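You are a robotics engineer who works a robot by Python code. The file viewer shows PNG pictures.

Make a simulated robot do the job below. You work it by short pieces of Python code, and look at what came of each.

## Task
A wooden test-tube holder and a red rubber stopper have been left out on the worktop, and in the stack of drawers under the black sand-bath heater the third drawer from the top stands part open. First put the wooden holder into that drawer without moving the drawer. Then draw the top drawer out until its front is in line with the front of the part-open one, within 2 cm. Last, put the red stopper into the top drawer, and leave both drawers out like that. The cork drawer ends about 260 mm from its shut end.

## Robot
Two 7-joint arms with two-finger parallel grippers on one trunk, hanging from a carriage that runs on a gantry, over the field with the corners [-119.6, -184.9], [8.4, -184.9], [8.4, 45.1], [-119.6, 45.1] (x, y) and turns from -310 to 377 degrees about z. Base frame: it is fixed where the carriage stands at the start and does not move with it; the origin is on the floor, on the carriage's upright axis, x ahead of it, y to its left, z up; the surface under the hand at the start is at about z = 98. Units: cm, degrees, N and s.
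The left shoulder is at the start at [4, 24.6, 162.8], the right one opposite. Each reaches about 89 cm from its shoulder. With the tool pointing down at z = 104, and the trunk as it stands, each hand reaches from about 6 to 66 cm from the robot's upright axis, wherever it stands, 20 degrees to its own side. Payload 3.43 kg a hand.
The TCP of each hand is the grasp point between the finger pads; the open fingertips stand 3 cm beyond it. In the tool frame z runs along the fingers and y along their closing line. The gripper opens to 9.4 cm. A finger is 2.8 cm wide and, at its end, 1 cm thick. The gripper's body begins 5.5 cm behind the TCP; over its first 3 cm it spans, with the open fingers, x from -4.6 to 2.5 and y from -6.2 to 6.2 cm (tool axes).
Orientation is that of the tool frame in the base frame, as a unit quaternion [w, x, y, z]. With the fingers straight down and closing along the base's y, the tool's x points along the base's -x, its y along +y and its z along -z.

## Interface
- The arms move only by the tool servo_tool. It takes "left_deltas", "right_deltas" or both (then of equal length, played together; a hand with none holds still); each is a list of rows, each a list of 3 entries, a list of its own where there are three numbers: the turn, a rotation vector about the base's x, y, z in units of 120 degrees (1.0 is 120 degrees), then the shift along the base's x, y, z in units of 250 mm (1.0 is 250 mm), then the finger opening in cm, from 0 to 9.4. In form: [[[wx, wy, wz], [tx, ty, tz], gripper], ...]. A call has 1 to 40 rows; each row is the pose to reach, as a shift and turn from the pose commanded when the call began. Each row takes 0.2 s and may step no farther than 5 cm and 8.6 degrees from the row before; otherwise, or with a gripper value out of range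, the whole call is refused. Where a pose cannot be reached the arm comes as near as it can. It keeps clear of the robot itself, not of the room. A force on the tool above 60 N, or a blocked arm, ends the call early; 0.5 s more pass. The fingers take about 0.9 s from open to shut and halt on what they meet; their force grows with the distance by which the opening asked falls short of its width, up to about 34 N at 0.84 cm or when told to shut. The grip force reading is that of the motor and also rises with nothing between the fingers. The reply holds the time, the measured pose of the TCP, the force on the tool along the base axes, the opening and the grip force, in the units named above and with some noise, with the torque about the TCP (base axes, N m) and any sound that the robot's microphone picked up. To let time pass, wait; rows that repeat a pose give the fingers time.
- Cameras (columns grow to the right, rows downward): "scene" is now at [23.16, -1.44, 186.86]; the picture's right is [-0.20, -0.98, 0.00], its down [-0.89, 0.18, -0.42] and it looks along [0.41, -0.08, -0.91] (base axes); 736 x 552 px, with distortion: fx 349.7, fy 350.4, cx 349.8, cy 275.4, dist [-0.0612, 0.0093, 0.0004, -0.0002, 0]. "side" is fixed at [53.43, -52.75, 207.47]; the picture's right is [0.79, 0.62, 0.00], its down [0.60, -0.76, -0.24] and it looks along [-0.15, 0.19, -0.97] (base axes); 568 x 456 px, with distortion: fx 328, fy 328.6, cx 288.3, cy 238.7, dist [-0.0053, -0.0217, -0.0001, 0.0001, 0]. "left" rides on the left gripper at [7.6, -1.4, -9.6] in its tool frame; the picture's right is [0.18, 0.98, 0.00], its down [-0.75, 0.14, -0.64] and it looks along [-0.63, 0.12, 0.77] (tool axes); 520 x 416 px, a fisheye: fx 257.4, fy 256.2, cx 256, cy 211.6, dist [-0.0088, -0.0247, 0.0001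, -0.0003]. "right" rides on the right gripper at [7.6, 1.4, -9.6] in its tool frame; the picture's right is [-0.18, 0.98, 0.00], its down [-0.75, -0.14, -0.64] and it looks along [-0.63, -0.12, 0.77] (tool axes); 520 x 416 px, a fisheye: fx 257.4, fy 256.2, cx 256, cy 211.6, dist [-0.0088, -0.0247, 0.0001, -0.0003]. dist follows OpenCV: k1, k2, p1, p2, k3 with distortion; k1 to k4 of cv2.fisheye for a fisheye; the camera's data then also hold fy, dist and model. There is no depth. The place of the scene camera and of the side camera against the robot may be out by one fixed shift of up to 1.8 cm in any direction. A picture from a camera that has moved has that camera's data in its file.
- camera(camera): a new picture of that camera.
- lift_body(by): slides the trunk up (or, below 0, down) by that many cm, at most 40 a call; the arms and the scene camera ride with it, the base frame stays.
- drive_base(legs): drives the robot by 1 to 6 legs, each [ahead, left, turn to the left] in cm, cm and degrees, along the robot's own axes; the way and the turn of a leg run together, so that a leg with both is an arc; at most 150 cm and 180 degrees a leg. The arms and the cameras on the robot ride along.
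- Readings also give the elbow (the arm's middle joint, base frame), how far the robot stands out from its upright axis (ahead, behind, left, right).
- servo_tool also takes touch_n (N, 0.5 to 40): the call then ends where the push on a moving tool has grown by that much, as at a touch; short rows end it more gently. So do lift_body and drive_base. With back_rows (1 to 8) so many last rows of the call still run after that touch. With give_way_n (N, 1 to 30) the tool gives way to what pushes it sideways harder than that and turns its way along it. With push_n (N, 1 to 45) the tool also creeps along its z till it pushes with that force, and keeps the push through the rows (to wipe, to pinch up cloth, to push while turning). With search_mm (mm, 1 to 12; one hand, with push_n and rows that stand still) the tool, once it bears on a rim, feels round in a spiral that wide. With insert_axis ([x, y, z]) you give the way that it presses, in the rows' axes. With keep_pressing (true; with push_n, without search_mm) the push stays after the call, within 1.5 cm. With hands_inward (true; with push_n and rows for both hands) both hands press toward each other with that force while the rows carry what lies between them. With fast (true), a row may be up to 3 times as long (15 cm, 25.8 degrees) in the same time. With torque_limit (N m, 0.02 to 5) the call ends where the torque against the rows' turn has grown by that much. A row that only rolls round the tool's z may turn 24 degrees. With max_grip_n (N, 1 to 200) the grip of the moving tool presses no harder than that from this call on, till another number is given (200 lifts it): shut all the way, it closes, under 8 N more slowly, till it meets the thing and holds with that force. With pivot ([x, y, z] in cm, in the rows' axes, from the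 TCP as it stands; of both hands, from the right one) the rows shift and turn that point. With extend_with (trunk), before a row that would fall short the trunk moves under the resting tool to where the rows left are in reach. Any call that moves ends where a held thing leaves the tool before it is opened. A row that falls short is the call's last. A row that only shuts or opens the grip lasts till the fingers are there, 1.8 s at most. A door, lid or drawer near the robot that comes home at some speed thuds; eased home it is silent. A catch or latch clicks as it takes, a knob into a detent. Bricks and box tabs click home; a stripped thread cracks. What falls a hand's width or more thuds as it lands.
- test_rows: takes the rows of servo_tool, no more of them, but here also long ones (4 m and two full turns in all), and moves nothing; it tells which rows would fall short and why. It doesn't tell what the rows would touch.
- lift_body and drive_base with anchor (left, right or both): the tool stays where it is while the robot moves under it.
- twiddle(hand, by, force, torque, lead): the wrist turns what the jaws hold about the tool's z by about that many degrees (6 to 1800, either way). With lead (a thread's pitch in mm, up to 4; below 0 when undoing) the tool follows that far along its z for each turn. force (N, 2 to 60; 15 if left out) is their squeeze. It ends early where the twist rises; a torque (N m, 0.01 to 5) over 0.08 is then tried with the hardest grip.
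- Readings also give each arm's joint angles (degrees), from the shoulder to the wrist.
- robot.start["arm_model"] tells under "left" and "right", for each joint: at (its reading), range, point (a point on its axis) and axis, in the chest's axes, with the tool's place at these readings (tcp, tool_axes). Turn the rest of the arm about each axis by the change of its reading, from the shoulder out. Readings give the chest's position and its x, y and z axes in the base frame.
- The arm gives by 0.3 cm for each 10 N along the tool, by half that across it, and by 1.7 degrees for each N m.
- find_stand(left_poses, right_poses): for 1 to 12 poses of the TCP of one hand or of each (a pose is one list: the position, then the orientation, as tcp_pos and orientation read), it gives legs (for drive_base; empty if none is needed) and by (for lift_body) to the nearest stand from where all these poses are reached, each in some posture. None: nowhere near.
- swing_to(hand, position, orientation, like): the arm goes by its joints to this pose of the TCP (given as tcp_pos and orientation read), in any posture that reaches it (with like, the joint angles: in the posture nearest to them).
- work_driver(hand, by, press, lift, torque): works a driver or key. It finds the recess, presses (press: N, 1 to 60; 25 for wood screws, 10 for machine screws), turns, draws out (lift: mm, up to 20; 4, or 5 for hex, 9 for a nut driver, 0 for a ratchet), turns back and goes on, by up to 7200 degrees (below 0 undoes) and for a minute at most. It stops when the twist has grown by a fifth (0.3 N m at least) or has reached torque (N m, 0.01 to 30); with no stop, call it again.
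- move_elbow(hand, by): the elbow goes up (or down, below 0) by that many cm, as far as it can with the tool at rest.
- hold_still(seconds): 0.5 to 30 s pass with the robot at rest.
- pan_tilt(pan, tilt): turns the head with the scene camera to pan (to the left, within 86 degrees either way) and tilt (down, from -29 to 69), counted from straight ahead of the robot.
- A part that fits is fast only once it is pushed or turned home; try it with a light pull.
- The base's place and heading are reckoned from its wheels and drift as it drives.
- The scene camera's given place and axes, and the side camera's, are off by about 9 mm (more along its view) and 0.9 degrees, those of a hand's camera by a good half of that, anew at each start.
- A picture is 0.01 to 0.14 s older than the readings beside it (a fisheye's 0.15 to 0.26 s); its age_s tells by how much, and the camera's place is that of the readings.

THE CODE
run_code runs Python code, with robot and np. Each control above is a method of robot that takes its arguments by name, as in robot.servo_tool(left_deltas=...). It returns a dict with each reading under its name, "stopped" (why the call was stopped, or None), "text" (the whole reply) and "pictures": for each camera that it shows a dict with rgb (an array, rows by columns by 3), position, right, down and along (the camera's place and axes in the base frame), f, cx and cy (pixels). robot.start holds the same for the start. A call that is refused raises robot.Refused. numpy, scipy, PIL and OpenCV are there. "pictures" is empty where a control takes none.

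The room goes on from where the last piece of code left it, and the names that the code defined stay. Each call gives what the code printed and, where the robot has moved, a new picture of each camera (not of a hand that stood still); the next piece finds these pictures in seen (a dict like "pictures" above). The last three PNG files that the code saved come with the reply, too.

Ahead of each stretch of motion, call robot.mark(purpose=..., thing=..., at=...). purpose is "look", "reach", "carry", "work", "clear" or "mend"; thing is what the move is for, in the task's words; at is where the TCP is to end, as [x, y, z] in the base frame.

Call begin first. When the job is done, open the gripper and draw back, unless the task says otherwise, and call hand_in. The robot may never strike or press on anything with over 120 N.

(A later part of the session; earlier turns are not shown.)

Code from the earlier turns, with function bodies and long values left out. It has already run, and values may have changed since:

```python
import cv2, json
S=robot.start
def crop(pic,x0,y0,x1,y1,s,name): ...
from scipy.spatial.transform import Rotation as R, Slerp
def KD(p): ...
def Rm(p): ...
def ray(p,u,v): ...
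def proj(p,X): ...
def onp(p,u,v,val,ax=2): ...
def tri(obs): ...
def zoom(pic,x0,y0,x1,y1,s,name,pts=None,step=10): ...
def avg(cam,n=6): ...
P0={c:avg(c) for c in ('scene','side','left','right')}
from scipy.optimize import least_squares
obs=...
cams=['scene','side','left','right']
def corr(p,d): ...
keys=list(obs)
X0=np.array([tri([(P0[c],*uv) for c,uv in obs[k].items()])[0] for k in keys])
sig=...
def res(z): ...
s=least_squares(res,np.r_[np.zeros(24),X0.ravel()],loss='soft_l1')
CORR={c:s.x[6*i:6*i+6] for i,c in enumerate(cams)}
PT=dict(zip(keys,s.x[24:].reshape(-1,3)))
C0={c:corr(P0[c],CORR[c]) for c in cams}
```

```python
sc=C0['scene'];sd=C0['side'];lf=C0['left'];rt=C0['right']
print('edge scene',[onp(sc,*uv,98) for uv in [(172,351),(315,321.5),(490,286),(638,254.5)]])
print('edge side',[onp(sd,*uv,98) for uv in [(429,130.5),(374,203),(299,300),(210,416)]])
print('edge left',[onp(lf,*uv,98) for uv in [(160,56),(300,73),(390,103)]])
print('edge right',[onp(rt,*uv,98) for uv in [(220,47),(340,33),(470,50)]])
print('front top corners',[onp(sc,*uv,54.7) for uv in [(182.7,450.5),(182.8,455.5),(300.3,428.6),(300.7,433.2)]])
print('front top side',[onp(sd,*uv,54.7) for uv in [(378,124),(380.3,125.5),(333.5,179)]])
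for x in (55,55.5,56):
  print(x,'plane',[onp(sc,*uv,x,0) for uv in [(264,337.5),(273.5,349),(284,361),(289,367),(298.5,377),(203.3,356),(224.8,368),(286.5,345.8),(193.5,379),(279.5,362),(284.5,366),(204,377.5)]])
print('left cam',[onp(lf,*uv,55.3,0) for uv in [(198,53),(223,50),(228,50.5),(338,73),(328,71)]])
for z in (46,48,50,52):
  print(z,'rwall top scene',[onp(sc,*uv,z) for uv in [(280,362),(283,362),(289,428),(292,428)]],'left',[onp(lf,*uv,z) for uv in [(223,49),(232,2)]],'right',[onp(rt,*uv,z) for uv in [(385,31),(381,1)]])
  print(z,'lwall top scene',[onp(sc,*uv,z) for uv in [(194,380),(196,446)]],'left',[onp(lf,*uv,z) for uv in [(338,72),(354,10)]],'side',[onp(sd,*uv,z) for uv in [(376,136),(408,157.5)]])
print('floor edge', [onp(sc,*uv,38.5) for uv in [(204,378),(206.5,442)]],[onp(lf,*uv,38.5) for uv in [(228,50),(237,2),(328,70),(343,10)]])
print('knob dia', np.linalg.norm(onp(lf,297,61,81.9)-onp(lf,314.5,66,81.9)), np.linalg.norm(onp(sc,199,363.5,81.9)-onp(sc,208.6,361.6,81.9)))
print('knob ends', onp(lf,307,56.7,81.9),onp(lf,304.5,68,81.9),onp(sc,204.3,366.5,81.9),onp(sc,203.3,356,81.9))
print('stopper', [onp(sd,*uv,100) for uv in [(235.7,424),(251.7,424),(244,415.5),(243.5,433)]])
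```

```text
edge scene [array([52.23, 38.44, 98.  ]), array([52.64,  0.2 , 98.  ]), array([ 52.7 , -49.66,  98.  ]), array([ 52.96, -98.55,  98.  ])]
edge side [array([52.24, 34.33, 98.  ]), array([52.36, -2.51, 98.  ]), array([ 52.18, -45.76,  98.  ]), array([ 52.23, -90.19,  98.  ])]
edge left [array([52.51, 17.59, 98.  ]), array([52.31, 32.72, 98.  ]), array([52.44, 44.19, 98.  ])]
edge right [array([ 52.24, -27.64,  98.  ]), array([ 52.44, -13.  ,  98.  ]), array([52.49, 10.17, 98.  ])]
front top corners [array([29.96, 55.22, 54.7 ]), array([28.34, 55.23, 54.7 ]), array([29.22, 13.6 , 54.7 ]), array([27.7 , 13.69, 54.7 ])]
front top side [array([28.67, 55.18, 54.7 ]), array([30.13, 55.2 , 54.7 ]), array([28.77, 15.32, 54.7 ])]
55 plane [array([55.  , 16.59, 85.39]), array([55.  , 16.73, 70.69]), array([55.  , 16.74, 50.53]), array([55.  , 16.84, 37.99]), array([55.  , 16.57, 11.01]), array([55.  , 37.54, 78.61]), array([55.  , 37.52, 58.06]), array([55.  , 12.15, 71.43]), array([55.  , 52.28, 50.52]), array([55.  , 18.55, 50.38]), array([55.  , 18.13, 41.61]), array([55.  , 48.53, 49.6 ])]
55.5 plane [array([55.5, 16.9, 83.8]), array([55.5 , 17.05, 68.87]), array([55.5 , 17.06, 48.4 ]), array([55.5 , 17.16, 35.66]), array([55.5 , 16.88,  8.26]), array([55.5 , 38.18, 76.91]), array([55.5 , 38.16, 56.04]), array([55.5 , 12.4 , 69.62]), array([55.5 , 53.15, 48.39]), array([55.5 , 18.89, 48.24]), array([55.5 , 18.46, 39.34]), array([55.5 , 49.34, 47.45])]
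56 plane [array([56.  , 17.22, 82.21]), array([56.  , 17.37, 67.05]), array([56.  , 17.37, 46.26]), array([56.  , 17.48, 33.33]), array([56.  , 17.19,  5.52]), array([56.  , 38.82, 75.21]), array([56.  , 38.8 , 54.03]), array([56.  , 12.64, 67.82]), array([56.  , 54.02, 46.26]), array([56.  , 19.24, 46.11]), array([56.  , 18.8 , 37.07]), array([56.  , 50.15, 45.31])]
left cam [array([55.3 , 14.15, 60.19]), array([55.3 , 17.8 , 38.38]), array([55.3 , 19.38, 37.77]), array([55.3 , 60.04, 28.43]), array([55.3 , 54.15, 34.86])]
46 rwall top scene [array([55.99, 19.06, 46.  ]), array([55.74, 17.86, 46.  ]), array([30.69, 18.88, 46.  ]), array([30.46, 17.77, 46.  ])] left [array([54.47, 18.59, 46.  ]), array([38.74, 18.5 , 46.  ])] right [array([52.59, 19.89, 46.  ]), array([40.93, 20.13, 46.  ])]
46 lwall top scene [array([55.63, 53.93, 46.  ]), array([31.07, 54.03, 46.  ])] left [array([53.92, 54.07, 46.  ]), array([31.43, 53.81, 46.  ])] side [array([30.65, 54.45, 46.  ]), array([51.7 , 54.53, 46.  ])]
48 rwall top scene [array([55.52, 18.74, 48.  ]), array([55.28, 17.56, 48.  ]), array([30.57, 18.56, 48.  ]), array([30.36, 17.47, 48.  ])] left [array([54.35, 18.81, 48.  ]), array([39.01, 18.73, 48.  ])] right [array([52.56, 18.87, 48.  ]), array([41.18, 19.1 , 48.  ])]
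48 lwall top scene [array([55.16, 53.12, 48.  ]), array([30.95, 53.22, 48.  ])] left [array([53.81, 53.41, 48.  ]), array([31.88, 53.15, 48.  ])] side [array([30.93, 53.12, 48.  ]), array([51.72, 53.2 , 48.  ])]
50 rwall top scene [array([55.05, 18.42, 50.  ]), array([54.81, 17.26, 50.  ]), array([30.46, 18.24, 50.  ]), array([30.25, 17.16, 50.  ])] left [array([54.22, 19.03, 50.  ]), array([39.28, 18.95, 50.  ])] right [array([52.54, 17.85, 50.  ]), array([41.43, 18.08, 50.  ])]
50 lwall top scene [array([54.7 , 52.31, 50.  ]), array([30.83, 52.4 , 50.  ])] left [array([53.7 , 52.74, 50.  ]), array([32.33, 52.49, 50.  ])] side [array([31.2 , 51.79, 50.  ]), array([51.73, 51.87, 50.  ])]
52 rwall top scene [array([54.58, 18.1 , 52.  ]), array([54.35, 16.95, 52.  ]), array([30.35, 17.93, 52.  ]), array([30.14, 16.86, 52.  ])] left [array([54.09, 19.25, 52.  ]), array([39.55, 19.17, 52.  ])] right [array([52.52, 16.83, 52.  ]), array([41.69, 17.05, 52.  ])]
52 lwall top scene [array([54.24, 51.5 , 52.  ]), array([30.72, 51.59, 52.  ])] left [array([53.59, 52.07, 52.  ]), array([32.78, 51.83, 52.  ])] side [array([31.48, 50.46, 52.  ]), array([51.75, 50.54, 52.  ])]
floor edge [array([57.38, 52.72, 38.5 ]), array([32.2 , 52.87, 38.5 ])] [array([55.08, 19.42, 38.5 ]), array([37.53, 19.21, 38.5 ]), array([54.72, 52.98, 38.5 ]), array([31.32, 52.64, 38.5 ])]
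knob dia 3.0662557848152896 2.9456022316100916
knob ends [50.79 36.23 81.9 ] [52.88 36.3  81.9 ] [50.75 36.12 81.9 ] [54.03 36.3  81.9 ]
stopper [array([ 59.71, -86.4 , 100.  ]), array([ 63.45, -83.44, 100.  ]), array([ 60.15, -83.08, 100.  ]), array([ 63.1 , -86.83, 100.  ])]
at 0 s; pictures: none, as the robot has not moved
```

```python
print('burette valve',tri([(sc,276.5,213),(sd,468.5,197)]))
print('burette tip',tri([(sc,280,222.5),(sd,458.5,204)]))
print('rod foot',tri([(sc,251,264.5),(sd,450,195.5)]))
def q_of(r): x,y,z,w=r.as_quat(); return [w,x,y,z]
def r_of(q): return R.from_quat([q[1],q[2],q[3],q[0]])
DOWN=r_of([0,0,1,0])
def ori(yaw=0,pitch=0,roll=0): return R.from_euler('z',yaw,degrees=True)*R.from_euler('y',-pitch,degrees=True)*R.from_euler('x',roll,degrees=True)*DOWN
def pose(p,r): return list(map(float,p))+list(map(float,q_of(r)))
r=robot.find_stand(left_poses=[pose([65.6,-23.5,101.2],ori(60.5)),pose([65.6,-23.5,110],ori(60.5))],right_poses=[pose([61.5,-85,102],ori(0)),pose([61.5,-85,112],ori(0))]);print(r['text'])
r=robot.find_stand(left_poses=[pose([43.5,26,41],ori(0)),pose([41,26,60],ori(0))]);print(r['text'])
r=robot.find_stand(left_poses=[pose([51,36,82],ori(0,70)),pose([20,36,82],ori(0,70))]);print(r['text'])
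AM=S['arm_model']
def fk(hand,q):
    m=AM[hand];Rr=np.eye(3);t=np.zeros(3);pts=[]
    for a,p,ax,qq in zip(m['at'],m['point'],m['axis'],q):
        p=np.array(p);ax=np.array(ax)/np.linalg.norm(ax);pts.append(Rr@p+t)
        J=R.from_rotvec(ax*np.radians(qq-a)).as_matrix()
        t=t+Rr@(p-J@p);Rr=Rr@J
    return Rr@np.array(m['tcp'])+t,Rr@np.array(m['tool_axes']).T,np.array(pts)
def ik(hand,p,r,chest,q0=None):
    m=AM[hand];q0=np.array(m['at'] if q0 is None else q0,float);rg=np.array(m['range'])
    def f(q):
        t,Rr,_=fk(hand,q)
        return np.r_[t+chest-p,30*(R.from_matrix(Rr)*r.inv()).as_rotvec(),.003*(q-q0)]
    s=least_squares(f,np.clip(q0,rg[:,0]+.1,rg[:,1]-.1),bounds=(rg[:,0],rg[:,1]))
    return s.x.round(0),round(float(np.linalg.norm(s.fun[:6])),2),fk(hand,s.x)[2][3]+chest
for ch in ([0,-52,151],[4,-52,153],[6,-52,162.8],[8,-52,162.8]):
    print(ch,ik('left',[65.6,-23.5,101.2],ori(60.5),np.array(ch)),ik('right',[61.5,-85,102],ori(0),np.array(ch)))
for z in (105,110,115):
    print(z,ik('left',[43.5,26,41.5],ori(0),np.array([0,12,z])),ik('left',[41,26,60],ori(0),np.array([0,12,z])))
for z in (110,120,130,140):
  for pit in (50,70,90):
    print(z,pit,ik('left',[51,36,82],ori(0,pit),np.array([0,12,z])),ik('left',[20,36,82],ori(0,pit),np.array([0,12,z])))
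zoom(P0['side'],100,0,420,200,3,'a.png',step=20)
```

```text
burette valve (array([ 71.99,   3.87, 122.26]), [0.38, 0.38])
burette tip (array([ 72.12,   3.61, 117.62]), [0.02, 0.02])
rod foot (array([ 71.68,  14.99, 100.88]), [0.02, 0.02])
legs: [[8.11, -52.5, 0.0]]
by: -30.0
legs: []
by: -70.0
legs: []
by: -30.0
[0, -52, 151] (array([ 49.,  -0.,   5.,  29.,  18., -77.,  40.]), 0.01, array([ 31.48, -27.15, 130.93])) (array([ 35.,   6.,   8.,  53., -10., -88.,   1.]), 0.0, array([ 25.88, -80.42, 125.23]))
[4, -52, 153] (array([ 37.,  -1.,   4.,  45.,  25., -82.,  33.]), 0.0, array([ 31.05, -27.85, 127.98])) (array([ 27.,   5.,   9.,  63., -11., -90.,   1.]), 0.0, array([ 25.87, -79.95, 124.24]))
[6, -52, 162.8] (array([ 44.,   1.,   7.,  16.,   8., -60.,  48.]), 0.03, array([ 35.94, -26.22, 140.82])) (array([ 27.,   6.,   6.,  46.,  -9., -73.,   0.]), 0.0, array([ 28.14, -80.64, 134.3 ]))
[8, -52, 162.8] (array([ 35.,  -2.,  10.,  33.,  19., -66.,  36.]), 0.01, array([ 34.12, -27.9 , 136.95])) (array([ 22.,   6.,   7.,  53., -10., -76.,   1.]), 0.0, array([ 27.64, -80.44, 132.83]))
105 (array([  5.,  -3., -14.,  71.,   9., -77.,   5.]), 0.0, array([ 9.98, 33.78, 71.63])) (array([   0.,    1.,  -18.,  108.,    4., -108.,   14.]), 0.0, array([ 7.2 , 36.39, 71.13]))
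110 (array([  9.,  -6., -12.,  58.,   9., -67.,   4.]), 0.0, array([12.13, 32.71, 77.19])) (array([  -1.,    1.,  -18.,  101.,    6., -100.,   12.]), 0.0, array([ 6.45, 36.44, 76.07]))
115 (array([ 16.,  -7.,  -9.,  38.,   8., -55.,   4.]), 0.0, array([16.29, 31.79, 83.64])) (array([ -1.,   1., -18.,  93.,   8., -92.,  10.]), 0.0, array([ 6.29, 36.03, 81.06]))
110 50 (array([ -3.,   2.,  -3., 129.,   4., -75.,  -1.]), 0.0, array([ 5.17, 37.73, 76.01])) (array([ -14.,  -23.,   30.,  144.,   84., -115., -122.]), 15.28, array([-1.17, 24.83, 78.51]))
110 70 (array([-14.,  -2.,  -0., 128.,   1., -45.,  -3.]), 0.0, array([-1.  , 35.44, 76.37])) (array([-33.,  58., -77., 144.,  84.,   8.,   4.]), 4.57, array([-6.89, 63.55, 92.29]))
110 90 (array([-19.,  -2.,   0., 122.,  -1., -13.,  -2.]), 0.0, array([-3.89, 35.44, 76.92])) (array([-66.,  43., -37., 142.,  56.,  26.,   4.]), 0.01, array([-18.79,  58.34,  97.1 ]))
120 50 (array([-10.,  -1.,  -1., 118.,   3., -58.,  -3.]), 0.0, array([ 1.12, 35.7 , 86.11])) (array([-20.,  59., -83., 144.,  84., -25.,   6.]), 1.02, array([ -2.51,  64.12, 101.06]))
120 70 (array([-17.,  -3.,   1., 115.,  -1., -28.,  -2.]), 0.0, array([-3.05, 35.16, 86.75])) (array([-66.,  35., -28., 136.,  44.,   6.,   7.]), 0.01, array([-21.05,  54.77, 105.82]))
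120 90 (array([-19.,  -3.,   2., 106.,  -2.,   3.,  -2.]), 0.0, array([-3.89, 35.  , 86.94])) (array([-66.,  20., -18., 124.,  30.,  33.,   8.]), 0.0, array([-24.19,  47.24, 104.19]))
130 50 (array([-12.,  -3.,   1., 103.,   1., -42.,  -3.]), 0.0, array([ 0.27, 35.1 , 96.22])) (array([-65.,  -1.,  -1., 129.,  -0., -14.,  -1.]), 0.0, array([-25.51,  35.82, 113.08]))
130 70 (array([-16.,  -3.,   2.,  98.,  -2., -12.,  -3.]), 0.0, array([-2.17, 34.84, 96.59])) (array([-64.,  -3.,   1., 118.,  -3.,  16.,  -2.]), 0.0, array([-25.08,  35.18, 112.4 ]))
130 90 (array([-14.,  -3.,   3.,  86.,  -4.,  18.,  -4.]), 0.0, array([-1.22, 34.84, 96.43])) (array([-58.,  -3.,   3., 104.,  -6.,  44.,  -4.]), 0.0, array([-22.87,  34.81, 109.21]))
140 50 (array([ -8.,  -3.,   2.,  84.,  -0., -26.,  -4.]), 0.0, array([  2.21,  34.95, 106.07])) (array([-55.,  -3.,   2., 109.,  -3.,  -4.,  -3.]), 0.0, array([-21.87,  34.7 , 117.99]))
140 70 (array([-10.,  -3.,   4.,  76.,  -3.,   4.,  -4.]), 0.0, array([  1.49,  34.87, 106.11])) (array([-52.,  -4.,   4.,  96.,  -6.,  26.,  -4.]), 0.0, array([-20.62,  34.36, 116.62]))
140 90 (array([-4., -2.,  3., 57., -4., 36., -4.]), 0.0, array([  4.85,  35.64, 106.  ])) (array([-44.,  -2.,   3.,  79.,  -6.,  55.,  -4.]), 0.0, array([-17.13,  35.56, 113.36]))
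at 0 s; pictures: scene, side, a.png
```

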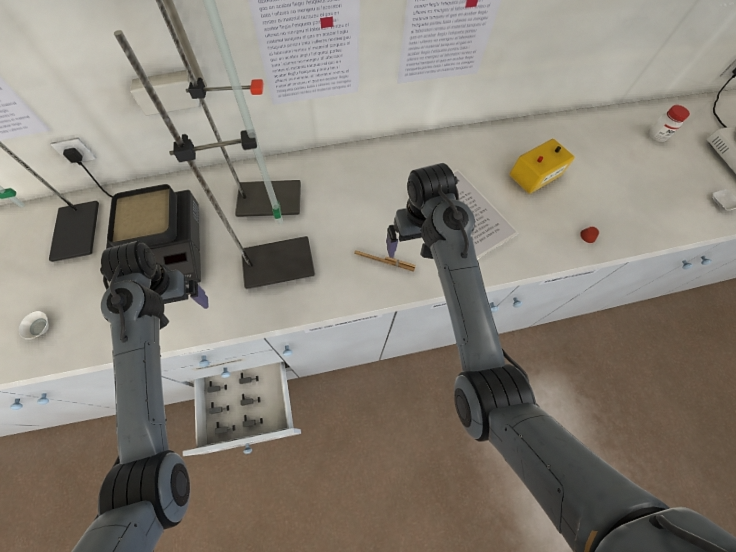

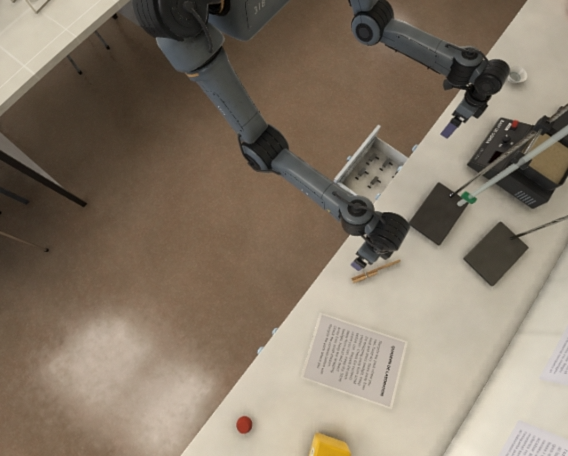

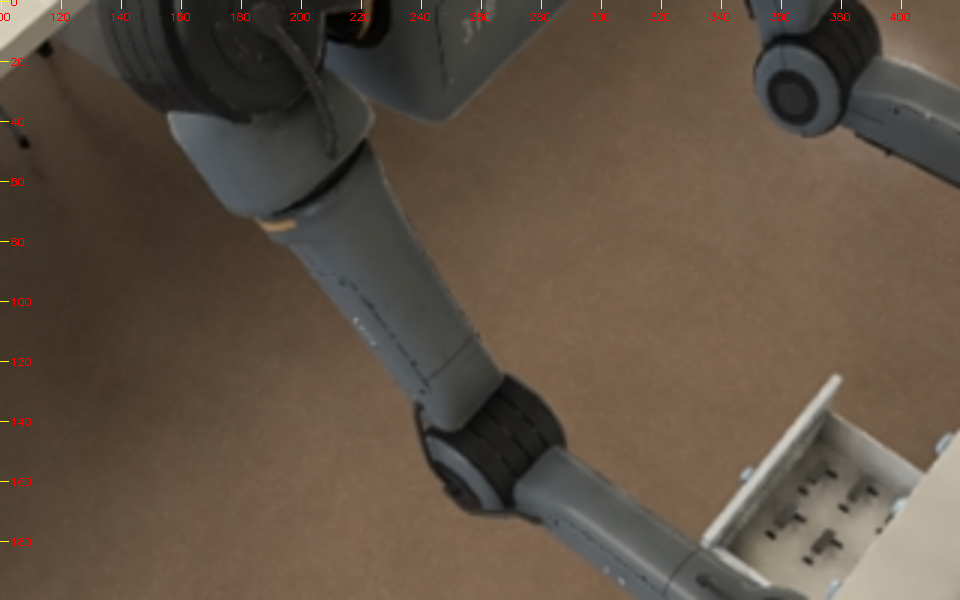

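```python
def show(r,keys=None):
    global LAST
    LAST=r
    print('stopped:',r['stopped']); print(r['text'])
robot.mark(purpose='reach',thing='wooden test-tube holder',at=[65.6,-23.5,101.3])
r=robot.drive_base(legs=[[4,-52,0]]);show(r)
P1={c:avg(c,4) for c in ('scene','side','left','right')}
R1=r
```

```text
stopped: None
clock: 3.3
left_tcp_pos: [61.3, -25.27, 116.28]
left_orientation: [0.001, 0.006, 1.0, 0.0]
left_ft_force: [0.1, -0.9, -0.5]
left_ft_torque: [0.01, -0.01, 0.01]
left_width: 9.41
left_grasp_force: 0.1
left_joint angles: [25.1, 2.0, 4.2, 72.9, 0.1, -98.0, -4.7]
left_elbow: [25.3, -27.68, 133.63]
right_tcp_pos: [62.12, -79.39, 120.61]
right_orientation: [0.0, 0.007, 1.0, 0.0]
right_ft_force: [-0.4, -0.5, 0.9]
right_ft_torque: [0.01, 0.02, 0.02]
right_width: 9.39
right_grasp_force: 0.0
right_joint angles: [28.9, -0.4, 3.4, 73.9, -8.8, -102.9, 5.8]
right_elbow: [26.56, -78.47, 134.61]
trunk travel left (down, up): [-78.1, 0.0]
robot x, y, heading: [3.92, -53.01, -0.7]
stands out: [63.6, 9.4, 35.1, 31.5]
chest position: [3.52, -53.44, 162.81]
chest axes: [[0.9999, -0.0141, 0.0], [0.0141, 0.9999, -0.0001], [0.0, 0.0001, 1.0]]
head pan, tilt: [-11.3, 65.4]
at 3 s; pictures: scene, right, left, side
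```

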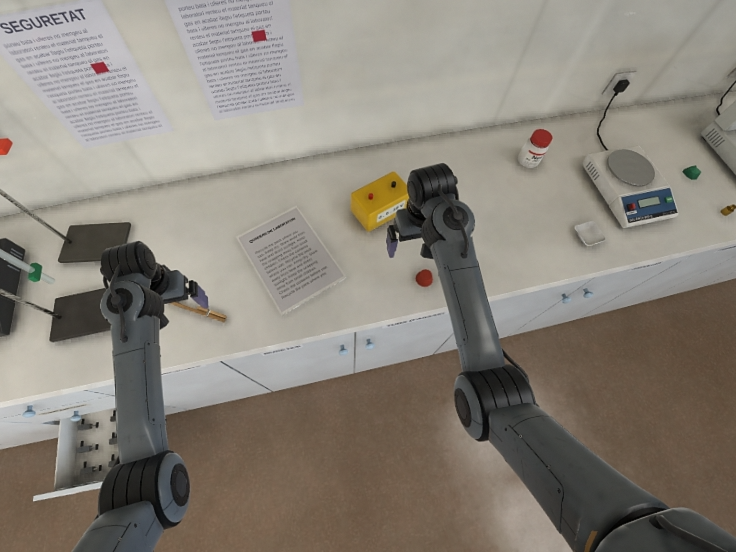

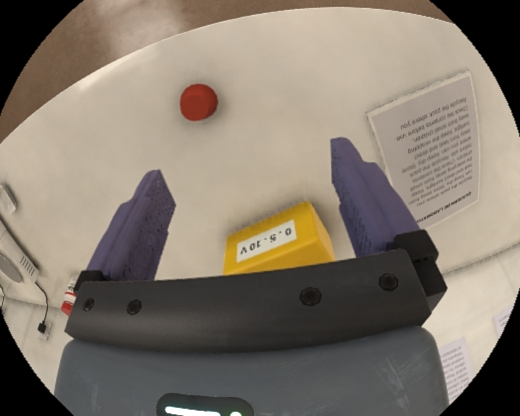

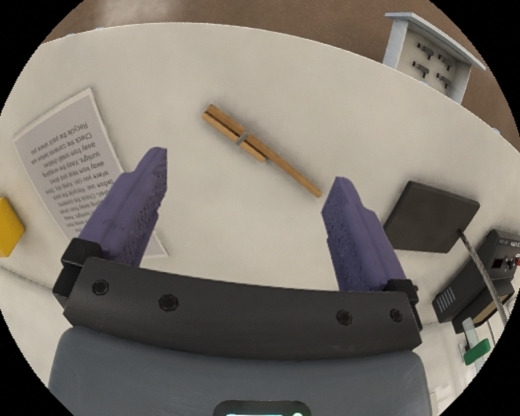

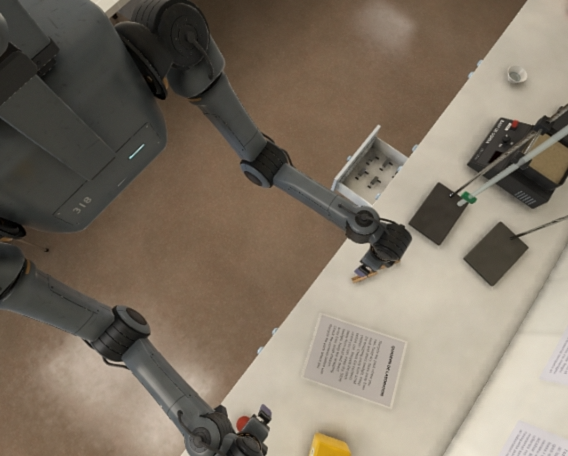

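```python
r=robot.lift_body(by=-10);show(r)
P2={c:avg(c,4) for c in ('scene','side','left','right')}
R2=r
zoom(P1['left'],190,90,340,210,7,'a.png')
zoom(P2['left'],170,90,380,260,5,'b.png')
zoom(P2['right'],110,70,230,170,8,'c.png')
```

```text
stopped: None
clock: 5.1
left_tcp_pos: [61.31, -25.29, 106.41]
left_orientation: [0.001, 0.006, 1.0, 0.0]
left_ft_force: [-0.1, 0.1, -0.7]
left_ft_torque: [-0.02, 0.03, 0.04]
left_width: 9.41
left_grasp_force: 0.0
left_joint angles: [25.0, 2.0, 4.0, 72.9, 0.8, -98.0, -5.3]
left_elbow: [25.13, -27.77, 123.65]
right_tcp_pos: [62.2, -79.58, 110.61]
right_orientation: [0.0, 0.007, 1.0, 0.0]
right_ft_force: [0.7, 1.3, 0.0]
right_ft_torque: [-0.01, 0.0, 0.02]
right_width: 9.39
right_grasp_force: 0.0
right_joint angles: [29.0, -0.5, 3.8, 73.8, -10.2, -102.9, 6.8]
right_elbow: [26.5, -78.15, 124.5]
trunk travel left (down, up): [-68.1, 10.0]
robot x, y, heading: [3.92, -53.05, -0.7]
stands out: [63.6, 9.4, 35.2, 31.5]
chest position: [3.72, -53.4, 152.82]
chest axes: [[0.9999, -0.0141, 0.0001], [0.0141, 0.9999, 0.0], [-0.0001, 0.0, 1.0]]
head pan, tilt: [-11.3, 65.4]
at 5 s; pictures: scene, right, left, side, a.png, b.png, c.png
```

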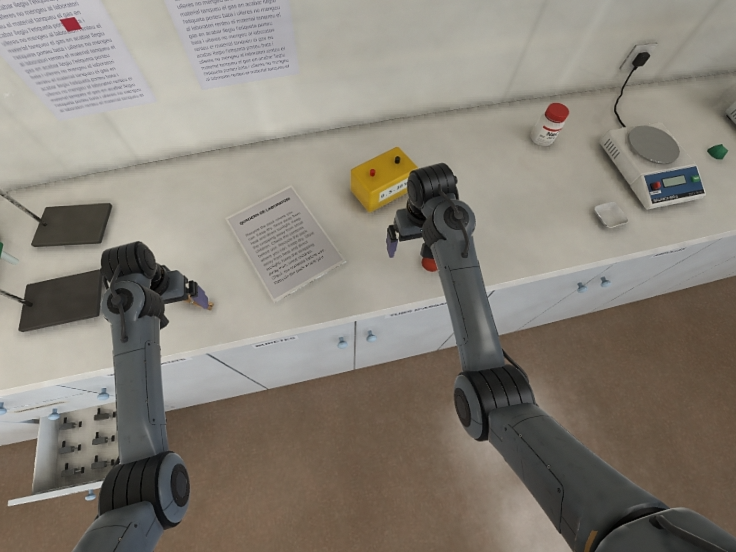

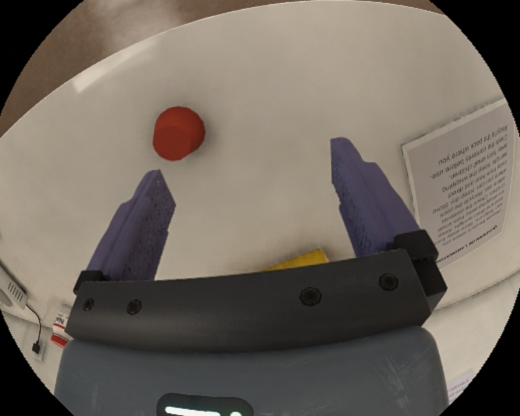

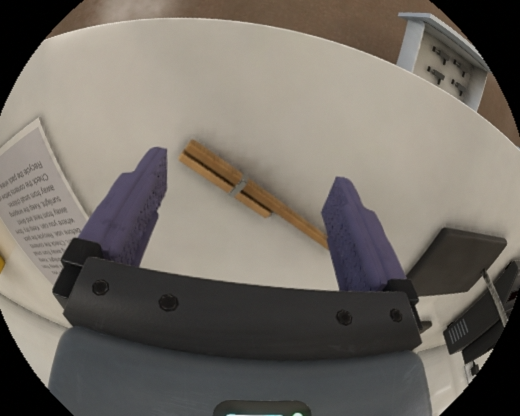

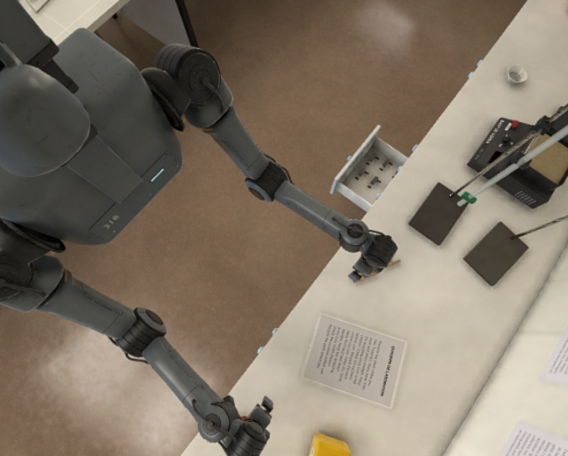

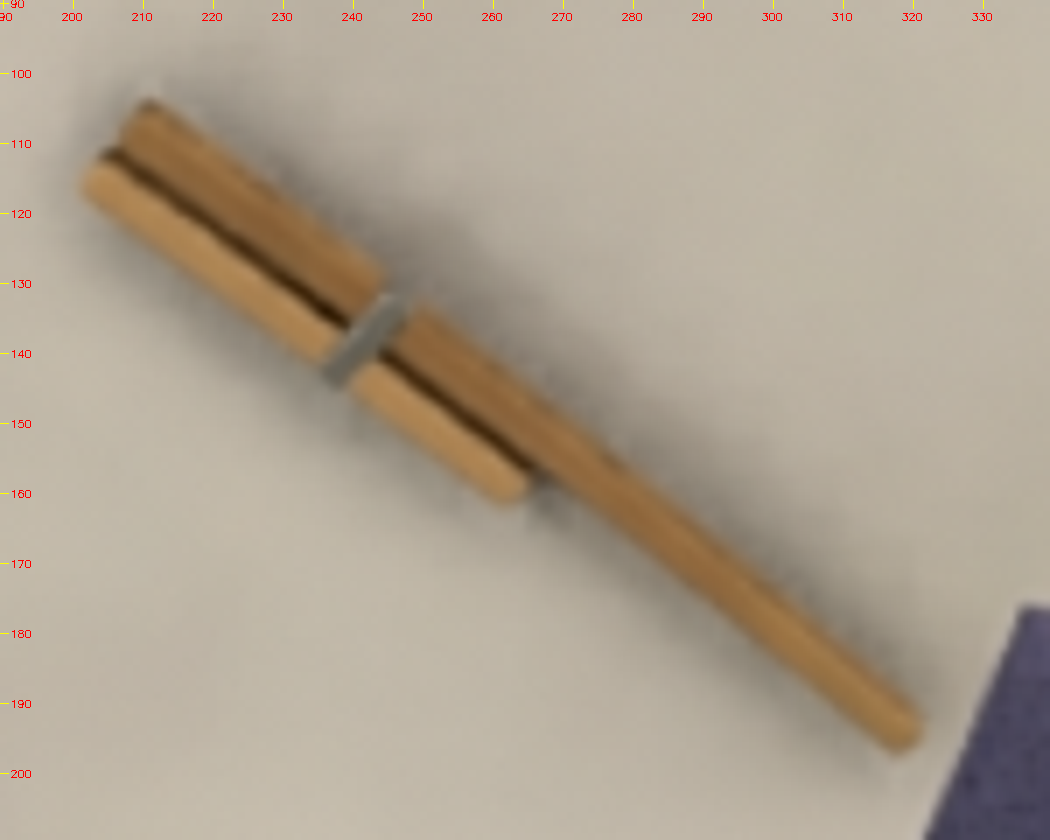

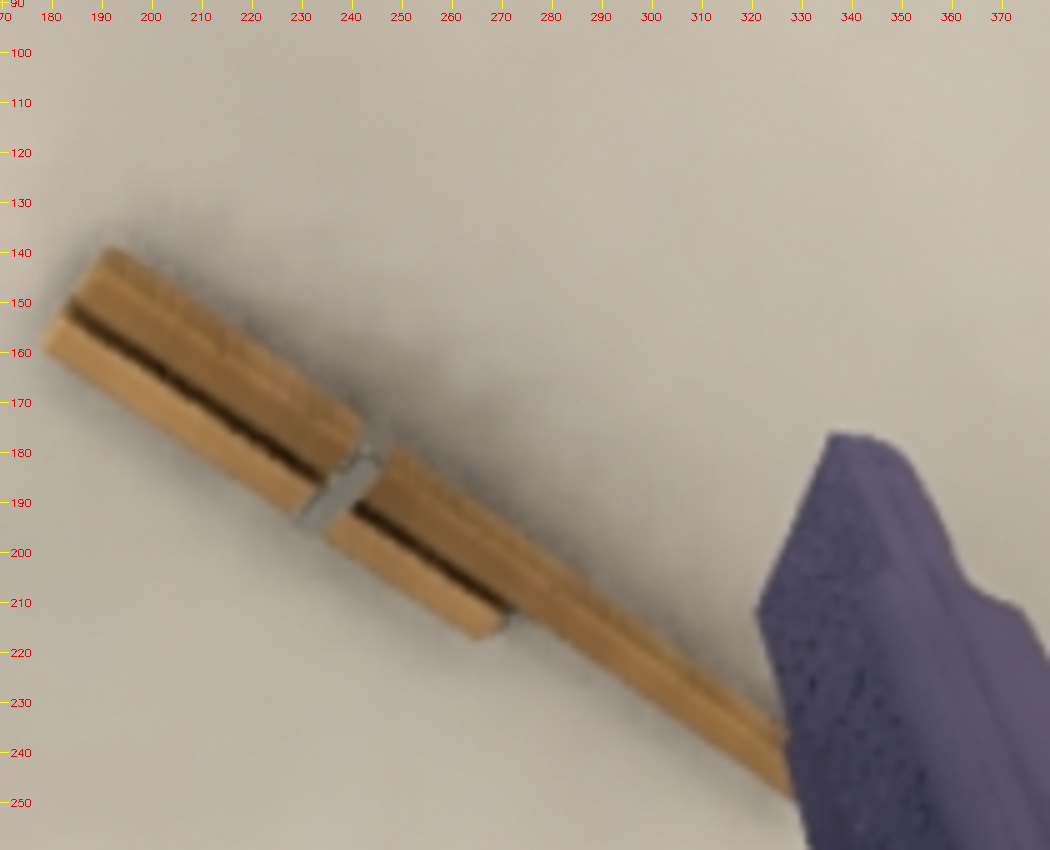

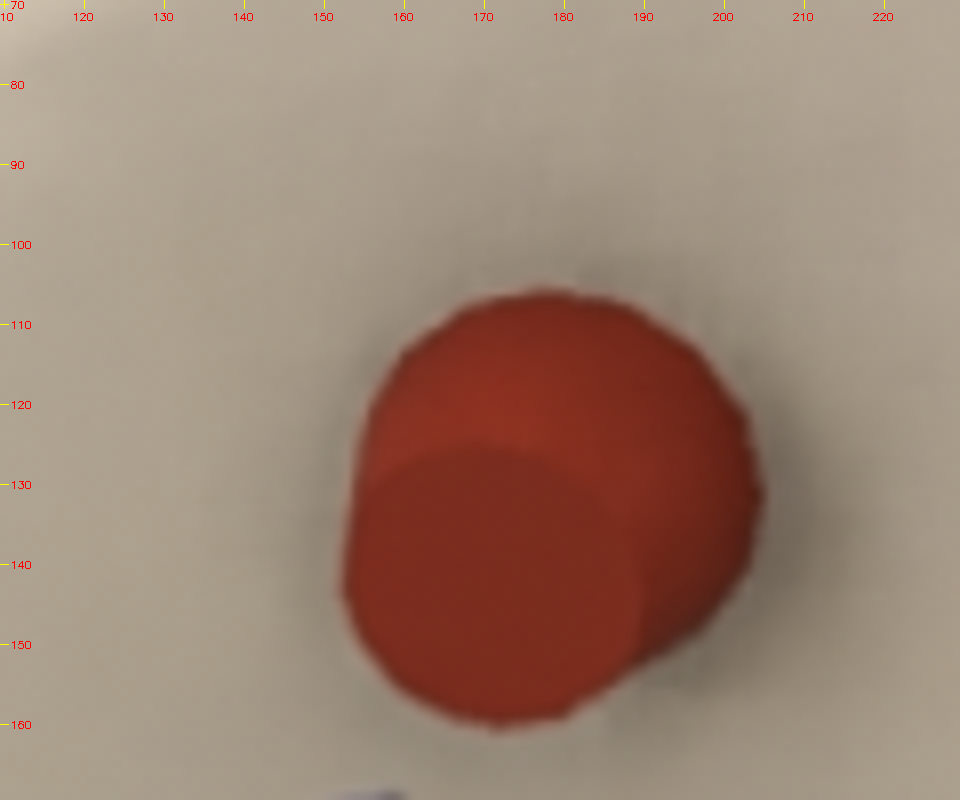

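```python
for useC in (0,1):
    f=(lambda p,c:corr(p,CORR[c])) if useC else (lambda p,c:p)
    l1,l2,r1,r2=f(P1['left'],'left'),f(P2['left'],'left'),f(P1['right'],'right'),f(P2['right'],'right')
    print('corr',useC)
    print('short jaw corner',tri([(l1,200.8,116.3),(l2,177.7,159)]),'short end',tri([(l1,262,162.5),(l2,266.5,218)]),'gap end',tri([(l1,204.5,111),(l2,183.5,150.5)]))
    a,b,c=onp(l1,206.5,108.7,99),onp(l1,319.7,196,99),onp(l1,266,157.5,99)
    print(a,b,c,np.degrees(np.arctan2(*(b-a)[1::-1])))
    a,b=onp(l2,183.5,150.5,99),onp(l2,272,212,99);print('gap line',a,b,np.degrees(np.arctan2(*(b-a)[1::-1])),onp(l2,177.7,159,99),onp(l2,189,142.5,99),onp(l2,192,138,98),'spring',onp(l2,237,187,99.3))
    # stopper fit
    def contour(p):
        im=p['rgb'].astype(int);m=((im[...,0]-im[...,1]>42)&(im[...,1]<100)).astype(np.uint8);m[190:]=0
        cs,_=cv2.findContours(m,cv2.RETR_EXTERNAL,cv2.CHAIN_APPROX_NONE);return max(cs,key=cv2.contourArea)[:,0].astype(float)
    th=np.linspace(0,2*np.pi,60,endpoint=False);dirs=np.c_[np.cos(th),np.sin(th)][::3]
    def rs(z):
        x,y,z0,h,ra,rb=z;out=[]
        X=np.r_[np.c_[x+ra*np.cos(th),y+ra*np.sin(th),0*th+z0],np.c_[x+rb*np.cos(th),y+rb*np.sin(th),0*th+z0+h]]
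        for p in (r1,r2): out+=list((proj(p,X)@dirs.T).max(0)-(contour(p)@dirs.T).max(0)-.3)
        return np.r_[out,(z0-98)*3]
    s=least_squares(rs,[61.5,-85,98,4,2.4,1.7]);print('stopper',s.x,s.cost)
    print('edge',[onp(l2,*uv,98) for uv in [(190,18),(400,67)]])
    Rl=r_of(R2['left_orientation']);Rr_=r_of(R2['right_orientation'])
    print('tips L',proj(l2,[np.array(R2['left_tcp_pos'])+Rl.apply([x,y,3]) for y in (-4.7,4.7) for x in (.7,-.7)]))
    print('tips R',proj(r2,[np.array(R2['right_tcp_pos'])+Rr_.apply([x,y,3]) for y in (-4.7,4.7) for x in (.7,-.7)]))
zoom(P2['left'],60,120,440,320,2.8,'a.png',pts=proj(P2['left'],[np.array(R2['left_tcp_pos'])+Rl.apply([x,y,z]) for y in (-4.7,4.7) for x in (1.4,0,-1.4) for z in (3,0)]),step=20)
zoom(P2['right'],60,120,440,320,2.8,'b.png',pts=proj(P2['right'],[np.array(R2['right_tcp_pos'])+Rr_.apply([x,y,z]) for y in (-4.7,4.7) for x in (1.4,0,-1.4) for z in (3,0)]),step=20)
```

```text
corr 0
short jaw corner (array([ 63.5 , -30.92,  98.91]), [0.01, 0.01]) short end (array([ 68.28, -23.14,  98.91]), [0.07, 0.07]) gap end (array([ 63.07, -30.65,  98.22]), [0.02, 0.02])
[ 62.5  -30.36  99.  ] [ 71.8  -14.74  99.  ] [ 67.5  -22.89  99.  ] 59.215369846032296
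gap line [ 62.66 -30.45  99.  ] [ 67.43 -22.76  99.  ] 58.202651315888914 [ 63.45 -30.9   99.  ] [ 61.94 -30.05  99.  ] [ 62.02 -30.04  98.  ] spring [ 65.13 -26.06  99.3 ]
stopper [ 61.29 -86.53  98.6    3.24   2.4    1.46] 6.94502157781927
edge [array([ 52.85, -31.04,  98.  ]), array([ 52.89, -15.91,  98.  ])]
tips L [[173.97 153.45]
 [173.78 174.3 ]
 [334.82 178.9 ]
 [327.09 197.33]]
tips R [[176.11 178.67]
 [183.81 196.77]
 [334.36 153.04]
 [334.79 173.62]]
corr 1
short jaw corner (array([ 62.86, -31.01,  99.14]), [0.04, 0.04]) short end (array([ 67.56, -23.37,  99.02]), [0.07, 0.07]) gap end (array([ 62.4 , -30.73,  98.52]), [0.06, 0.06])
[ 61.93 -30.52  99.  ] [ 71.05 -15.06  99.  ] [ 66.85 -23.1   99.  ] 59.47871203138434
gap line [ 62.18 -30.57  99.  ] [ 66.82 -22.97  99.  ] 58.57725594206889 [ 62.96 -31.    99.  ] [ 61.47 -30.18  99.  ] [ 61.54 -30.17  98.  ] spring [ 64.59 -26.22  99.3 ]
stopper [ 61.62 -85.89  98.53   3.21   2.41   1.47] 5.9870196387397145
edge [array([ 52.46, -31.2 ,  98.  ]), array([ 52.47, -16.15,  98.  ])]
tips L [[175.73 160.24]
 [175.45 180.91]
 [335.89 185.81]
 [328.08 204.  ]]
tips R [[164.34 177.03]
 [172.55 195.14]
 [322.94 149.56]
 [324.09 170.67]]
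at 5 s; pictures: a.png, b.png
```

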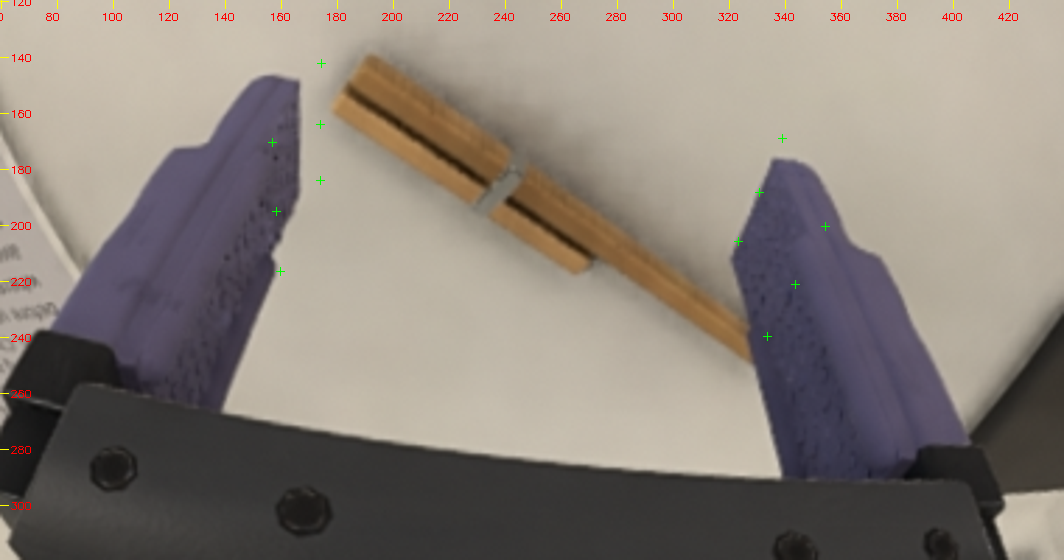

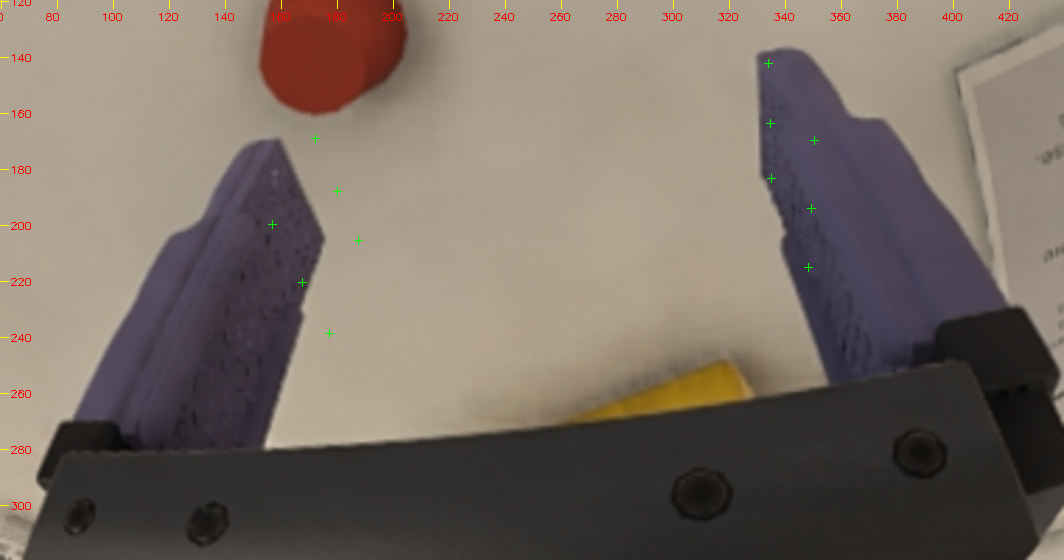

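```python
CORR['left'][0]+=0.3; CORR['right'][0]-=0.15
from scipy.interpolate import PchipInterpolator
def state(h,r=None):
    r=r or LAST
    return np.array(r[h+'_tcp_pos'],float),r_of(r[h+'_orientation'])
GR={'left':9.4,'right':9.4}
def path(h,wps,n=None,step=3.5,astep=7.0,ease=True):
    # wps: list of (pos,rot,grip); smooth path through them
    p0,r0=state(h)
    V=np.array([np.r_[0,0,0,0,0,0,GR[h]]]+[np.r_[np.degrees((w[1]*r0.inv()).as_rotvec()) if w[1] is not None else np.zeros(3),np.array(w[0])-p0,w[2]] for w in wps])
    d=np.diff(V,axis=0);L=np.maximum(np.maximum(np.linalg.norm(d[:,:3],axis=1)/astep,np.linalg.norm(d[:,3:6],axis=1)/step),.5)
    t=np.r_[0,np.cumsum(L)];f=PchipInterpolator(t,V)
    m=n or max(2,int(np.ceil(t[-1])))
    while True:
        u=np.arange(m+1)/m
        if ease: u=.6*u+.4*(u*u*(3-2*u))
        W=f(u*t[-1]);dd=np.diff(W,axis=0)
        if n or (np.linalg.norm(dd[:,:3],axis=1).max()<8.3 and np.linalg.norm(dd[:,3:6],axis=1).max()<4.8): break
        m+=1
    return [[(w[:3]/120).tolist(),(w[3:6]/25).tolist(),float(np.clip(w[6],0,9.4))] for w in W[1:]]
def go(quiet=False,**k):
    r=robot.servo_tool(**k)
    for h in ('left','right'):
        if h+'_deltas' in k: GR[h]=k[h+'_deltas'][-1][2]
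    global LAST; LAST=r
    print('stopped:',r['stopped'],'| t',r['clock'],'chest',r['chest position'])
    for h in ('left','right'):
        print('  ',h,r[h+'_tcp_pos'],r[h+'_orientation'],'F',r[h+'_ft_force'],'T',r[h+'_ft_torque'],'w',r[h+'_width'],r[h+'_grasp_force'],'q',r[h+'_joint angles'],'el',r[h+'_elbow'])
    known=('clock','left_','right_','trunk travel','robot x','stands out','chest ','head pan')
    ex=[l for l in r['text'].split('\n') if not l.startswith(known)]
    if ex: print('  extra:',ex)
    return r
rows=path('left',[([65.9,-24.05,103.8],ori(56),5.2),([66.0,-24.0,102.0],ori(58.8),5.0)],step=1.5)
print(len(rows),robot.test_rows(left_deltas=rows)['text'])
r=go(left_deltas=rows)
p=corr(avg('left',3),CORR['left'])
tp,tr=state('left')
zoom(p,120,60,400,320,3.5,'a.png',pts=proj(p,[tp*[1,1,0]+[0,0,99.1]+tr.apply([x,0,0]) for x in (7.3,4,0,-4)]),step=20)
```

```text
11 every row is in reach
stopped: None | t 8.5 chest [3.72, -53.4, 152.81]
   left [65.97, -23.72, 102.0] [0.0, -0.489, 0.872, 0.0] F [-0.8, -0.3, -1.4] T [-0.04, 0.0, 0.02] w 4.88 0.1 q [38.1, 0.3, 5.0, 45.7, 24.7, -83.1, 30.7] el [30.97, -28.65, 128.16]
   right [62.16, -79.56, 110.55] [0.0, 0.007, 1.0, 0.0] F [-0.7, 0.4, 0.3] T [0.01, 0.05, -0.02] w 9.39 0.1 q [29.0, -0.5, 3.8, 73.8, -10.2, -102.9, 6.8] el [26.35, -78.29, 124.98]
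  extra: ["left joints allow a turn about the tool's z of: [290.0, -190.0]"]
at 9 s; pictures: scene, left, side, a.png
```

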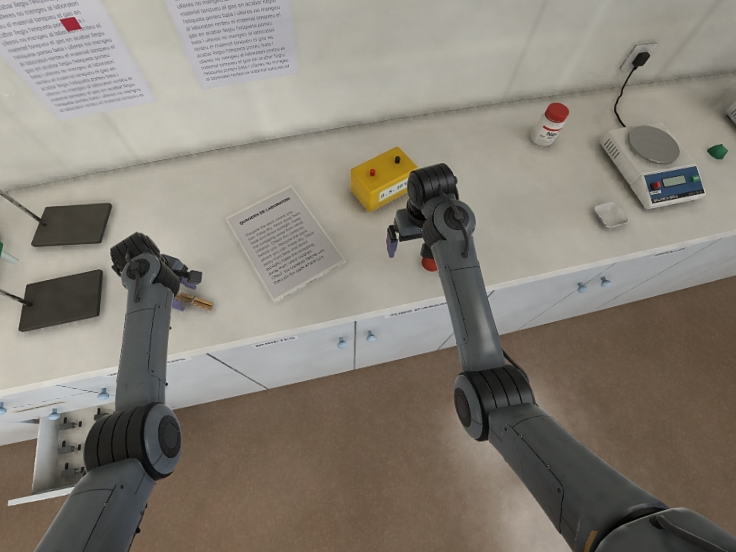

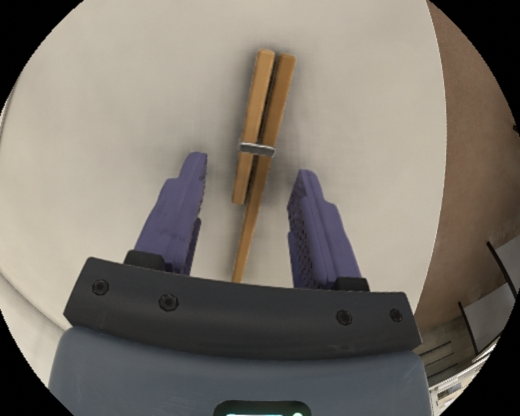

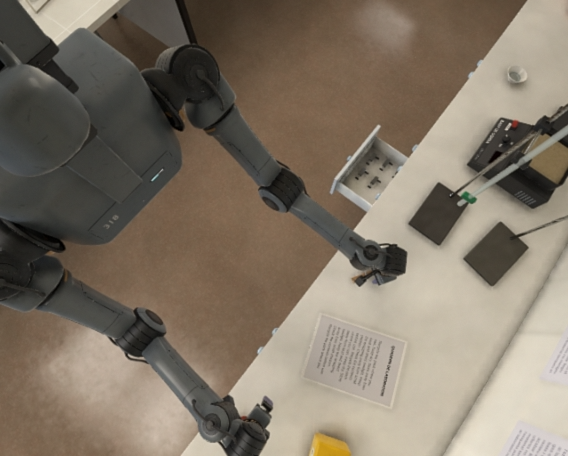

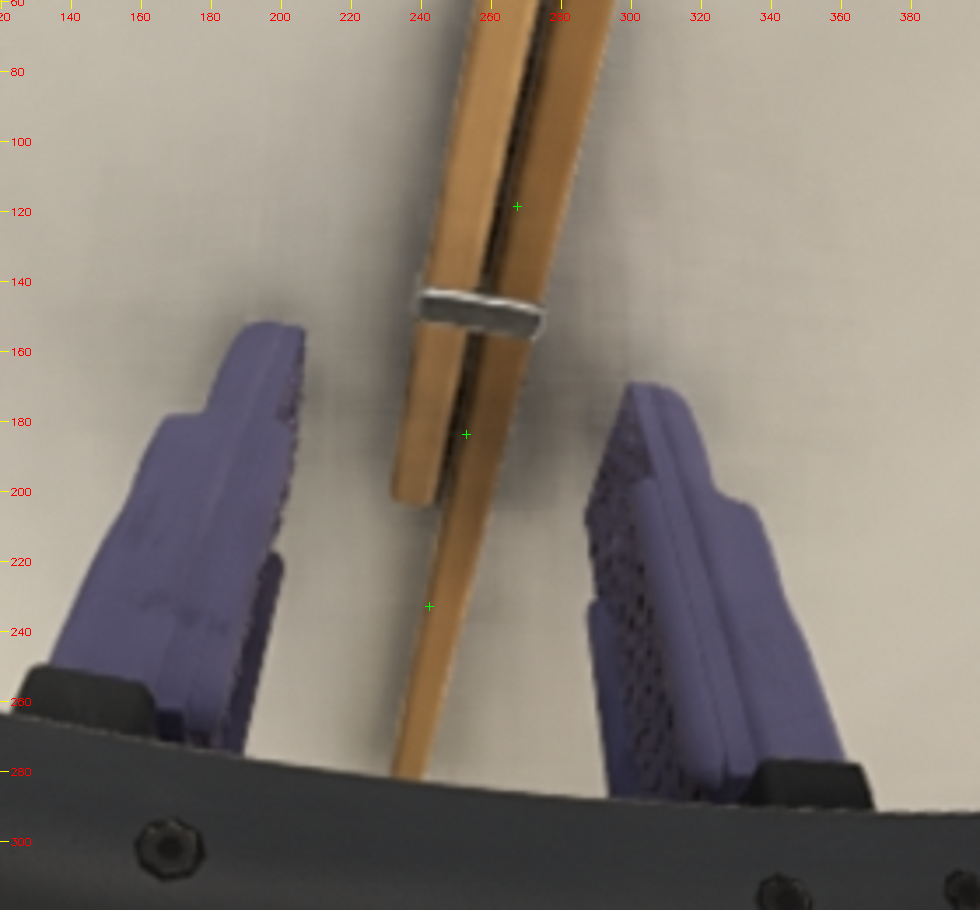

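```python
l1,l2=corr(P1['left'],CORR['left']),corr(P2['left'],CORR['left'])
print('short end top',tri([(l1,262,162.5),(l2,266.5,218),(p,231.5,203)]), tri([(l2,266.5,218),(p,231.5,203)]))
rows=[[[0,0,0],[0.02*i/25,-0.04*i/25,-0.2*i/25],5.0-0.3*i] for i in range(1,5)]
r=go(left_deltas=rows,touch_n=4)
if not r['stopped']:
    r=go(left_deltas=[[[0,0,0],[0,0,0],0]],max_grip_n=20)
```

```text
short end top (array([ 67.51, -23.05,  99.16]), [0.12, 0.11, 0.17]) (array([ 67.63, -22.92,  99.01]), [0.12, 0.12])
stopped: None | t 9.8 chest [3.72, -53.4, 152.81]
   left [65.94, -23.96, 101.2] [0.0, -0.489, 0.872, 0.0] F [0.3, -0.4, 0.4] T [0.04, -0.03, 0.0] w 3.79 0.0 q [38.6, 0.0, 5.6, 43.7, 24.2, -81.5, 31.1] el [31.57, -28.68, 128.06]
   right [62.16, -79.57, 110.54] [0.0, 0.007, 1.0, 0.0] F [0.0, -0.3, -0.2] T [0.0, 0.0, 0.01] w 9.39 0.0 q [29.0, -0.5, 3.8, 73.8, -10.2, -102.9, 6.8] el [26.35, -78.29, 124.98]
  extra: ["left joints allow a turn about the tool's z of: [290.0, -180.0]"]
stopped: None | t 11.0 chest [3.72, -53.4, 152.81]
   left [65.95, -23.97, 101.19] [0.0, -0.489, 0.872, 0.0] F [-1.1, -0.1, 0.7] T [0.0, 0.01, 0.02] w 1.7 18.8 q [38.7, -0.1, 5.6, 43.7, 24.2, -81.5, 31.1] el [31.57, -28.68, 128.06]
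   right [62.16, -79.57, 110.54] [0.0, 0.007, 1.0, 0.0] F [0.7, -0.1, 0.4] T [0.02, -0.01, 0.01] w 9.39 0.0 q [29.0, -0.5, 3.8, 73.8, -10.2, -102.9, 6.8] el [26.35, -78.29, 124.98]
  extra: ["left joints allow a turn about the tool's z of: [290.0, -180.0]"]
at 11 s; pictures: scene, left, side
```

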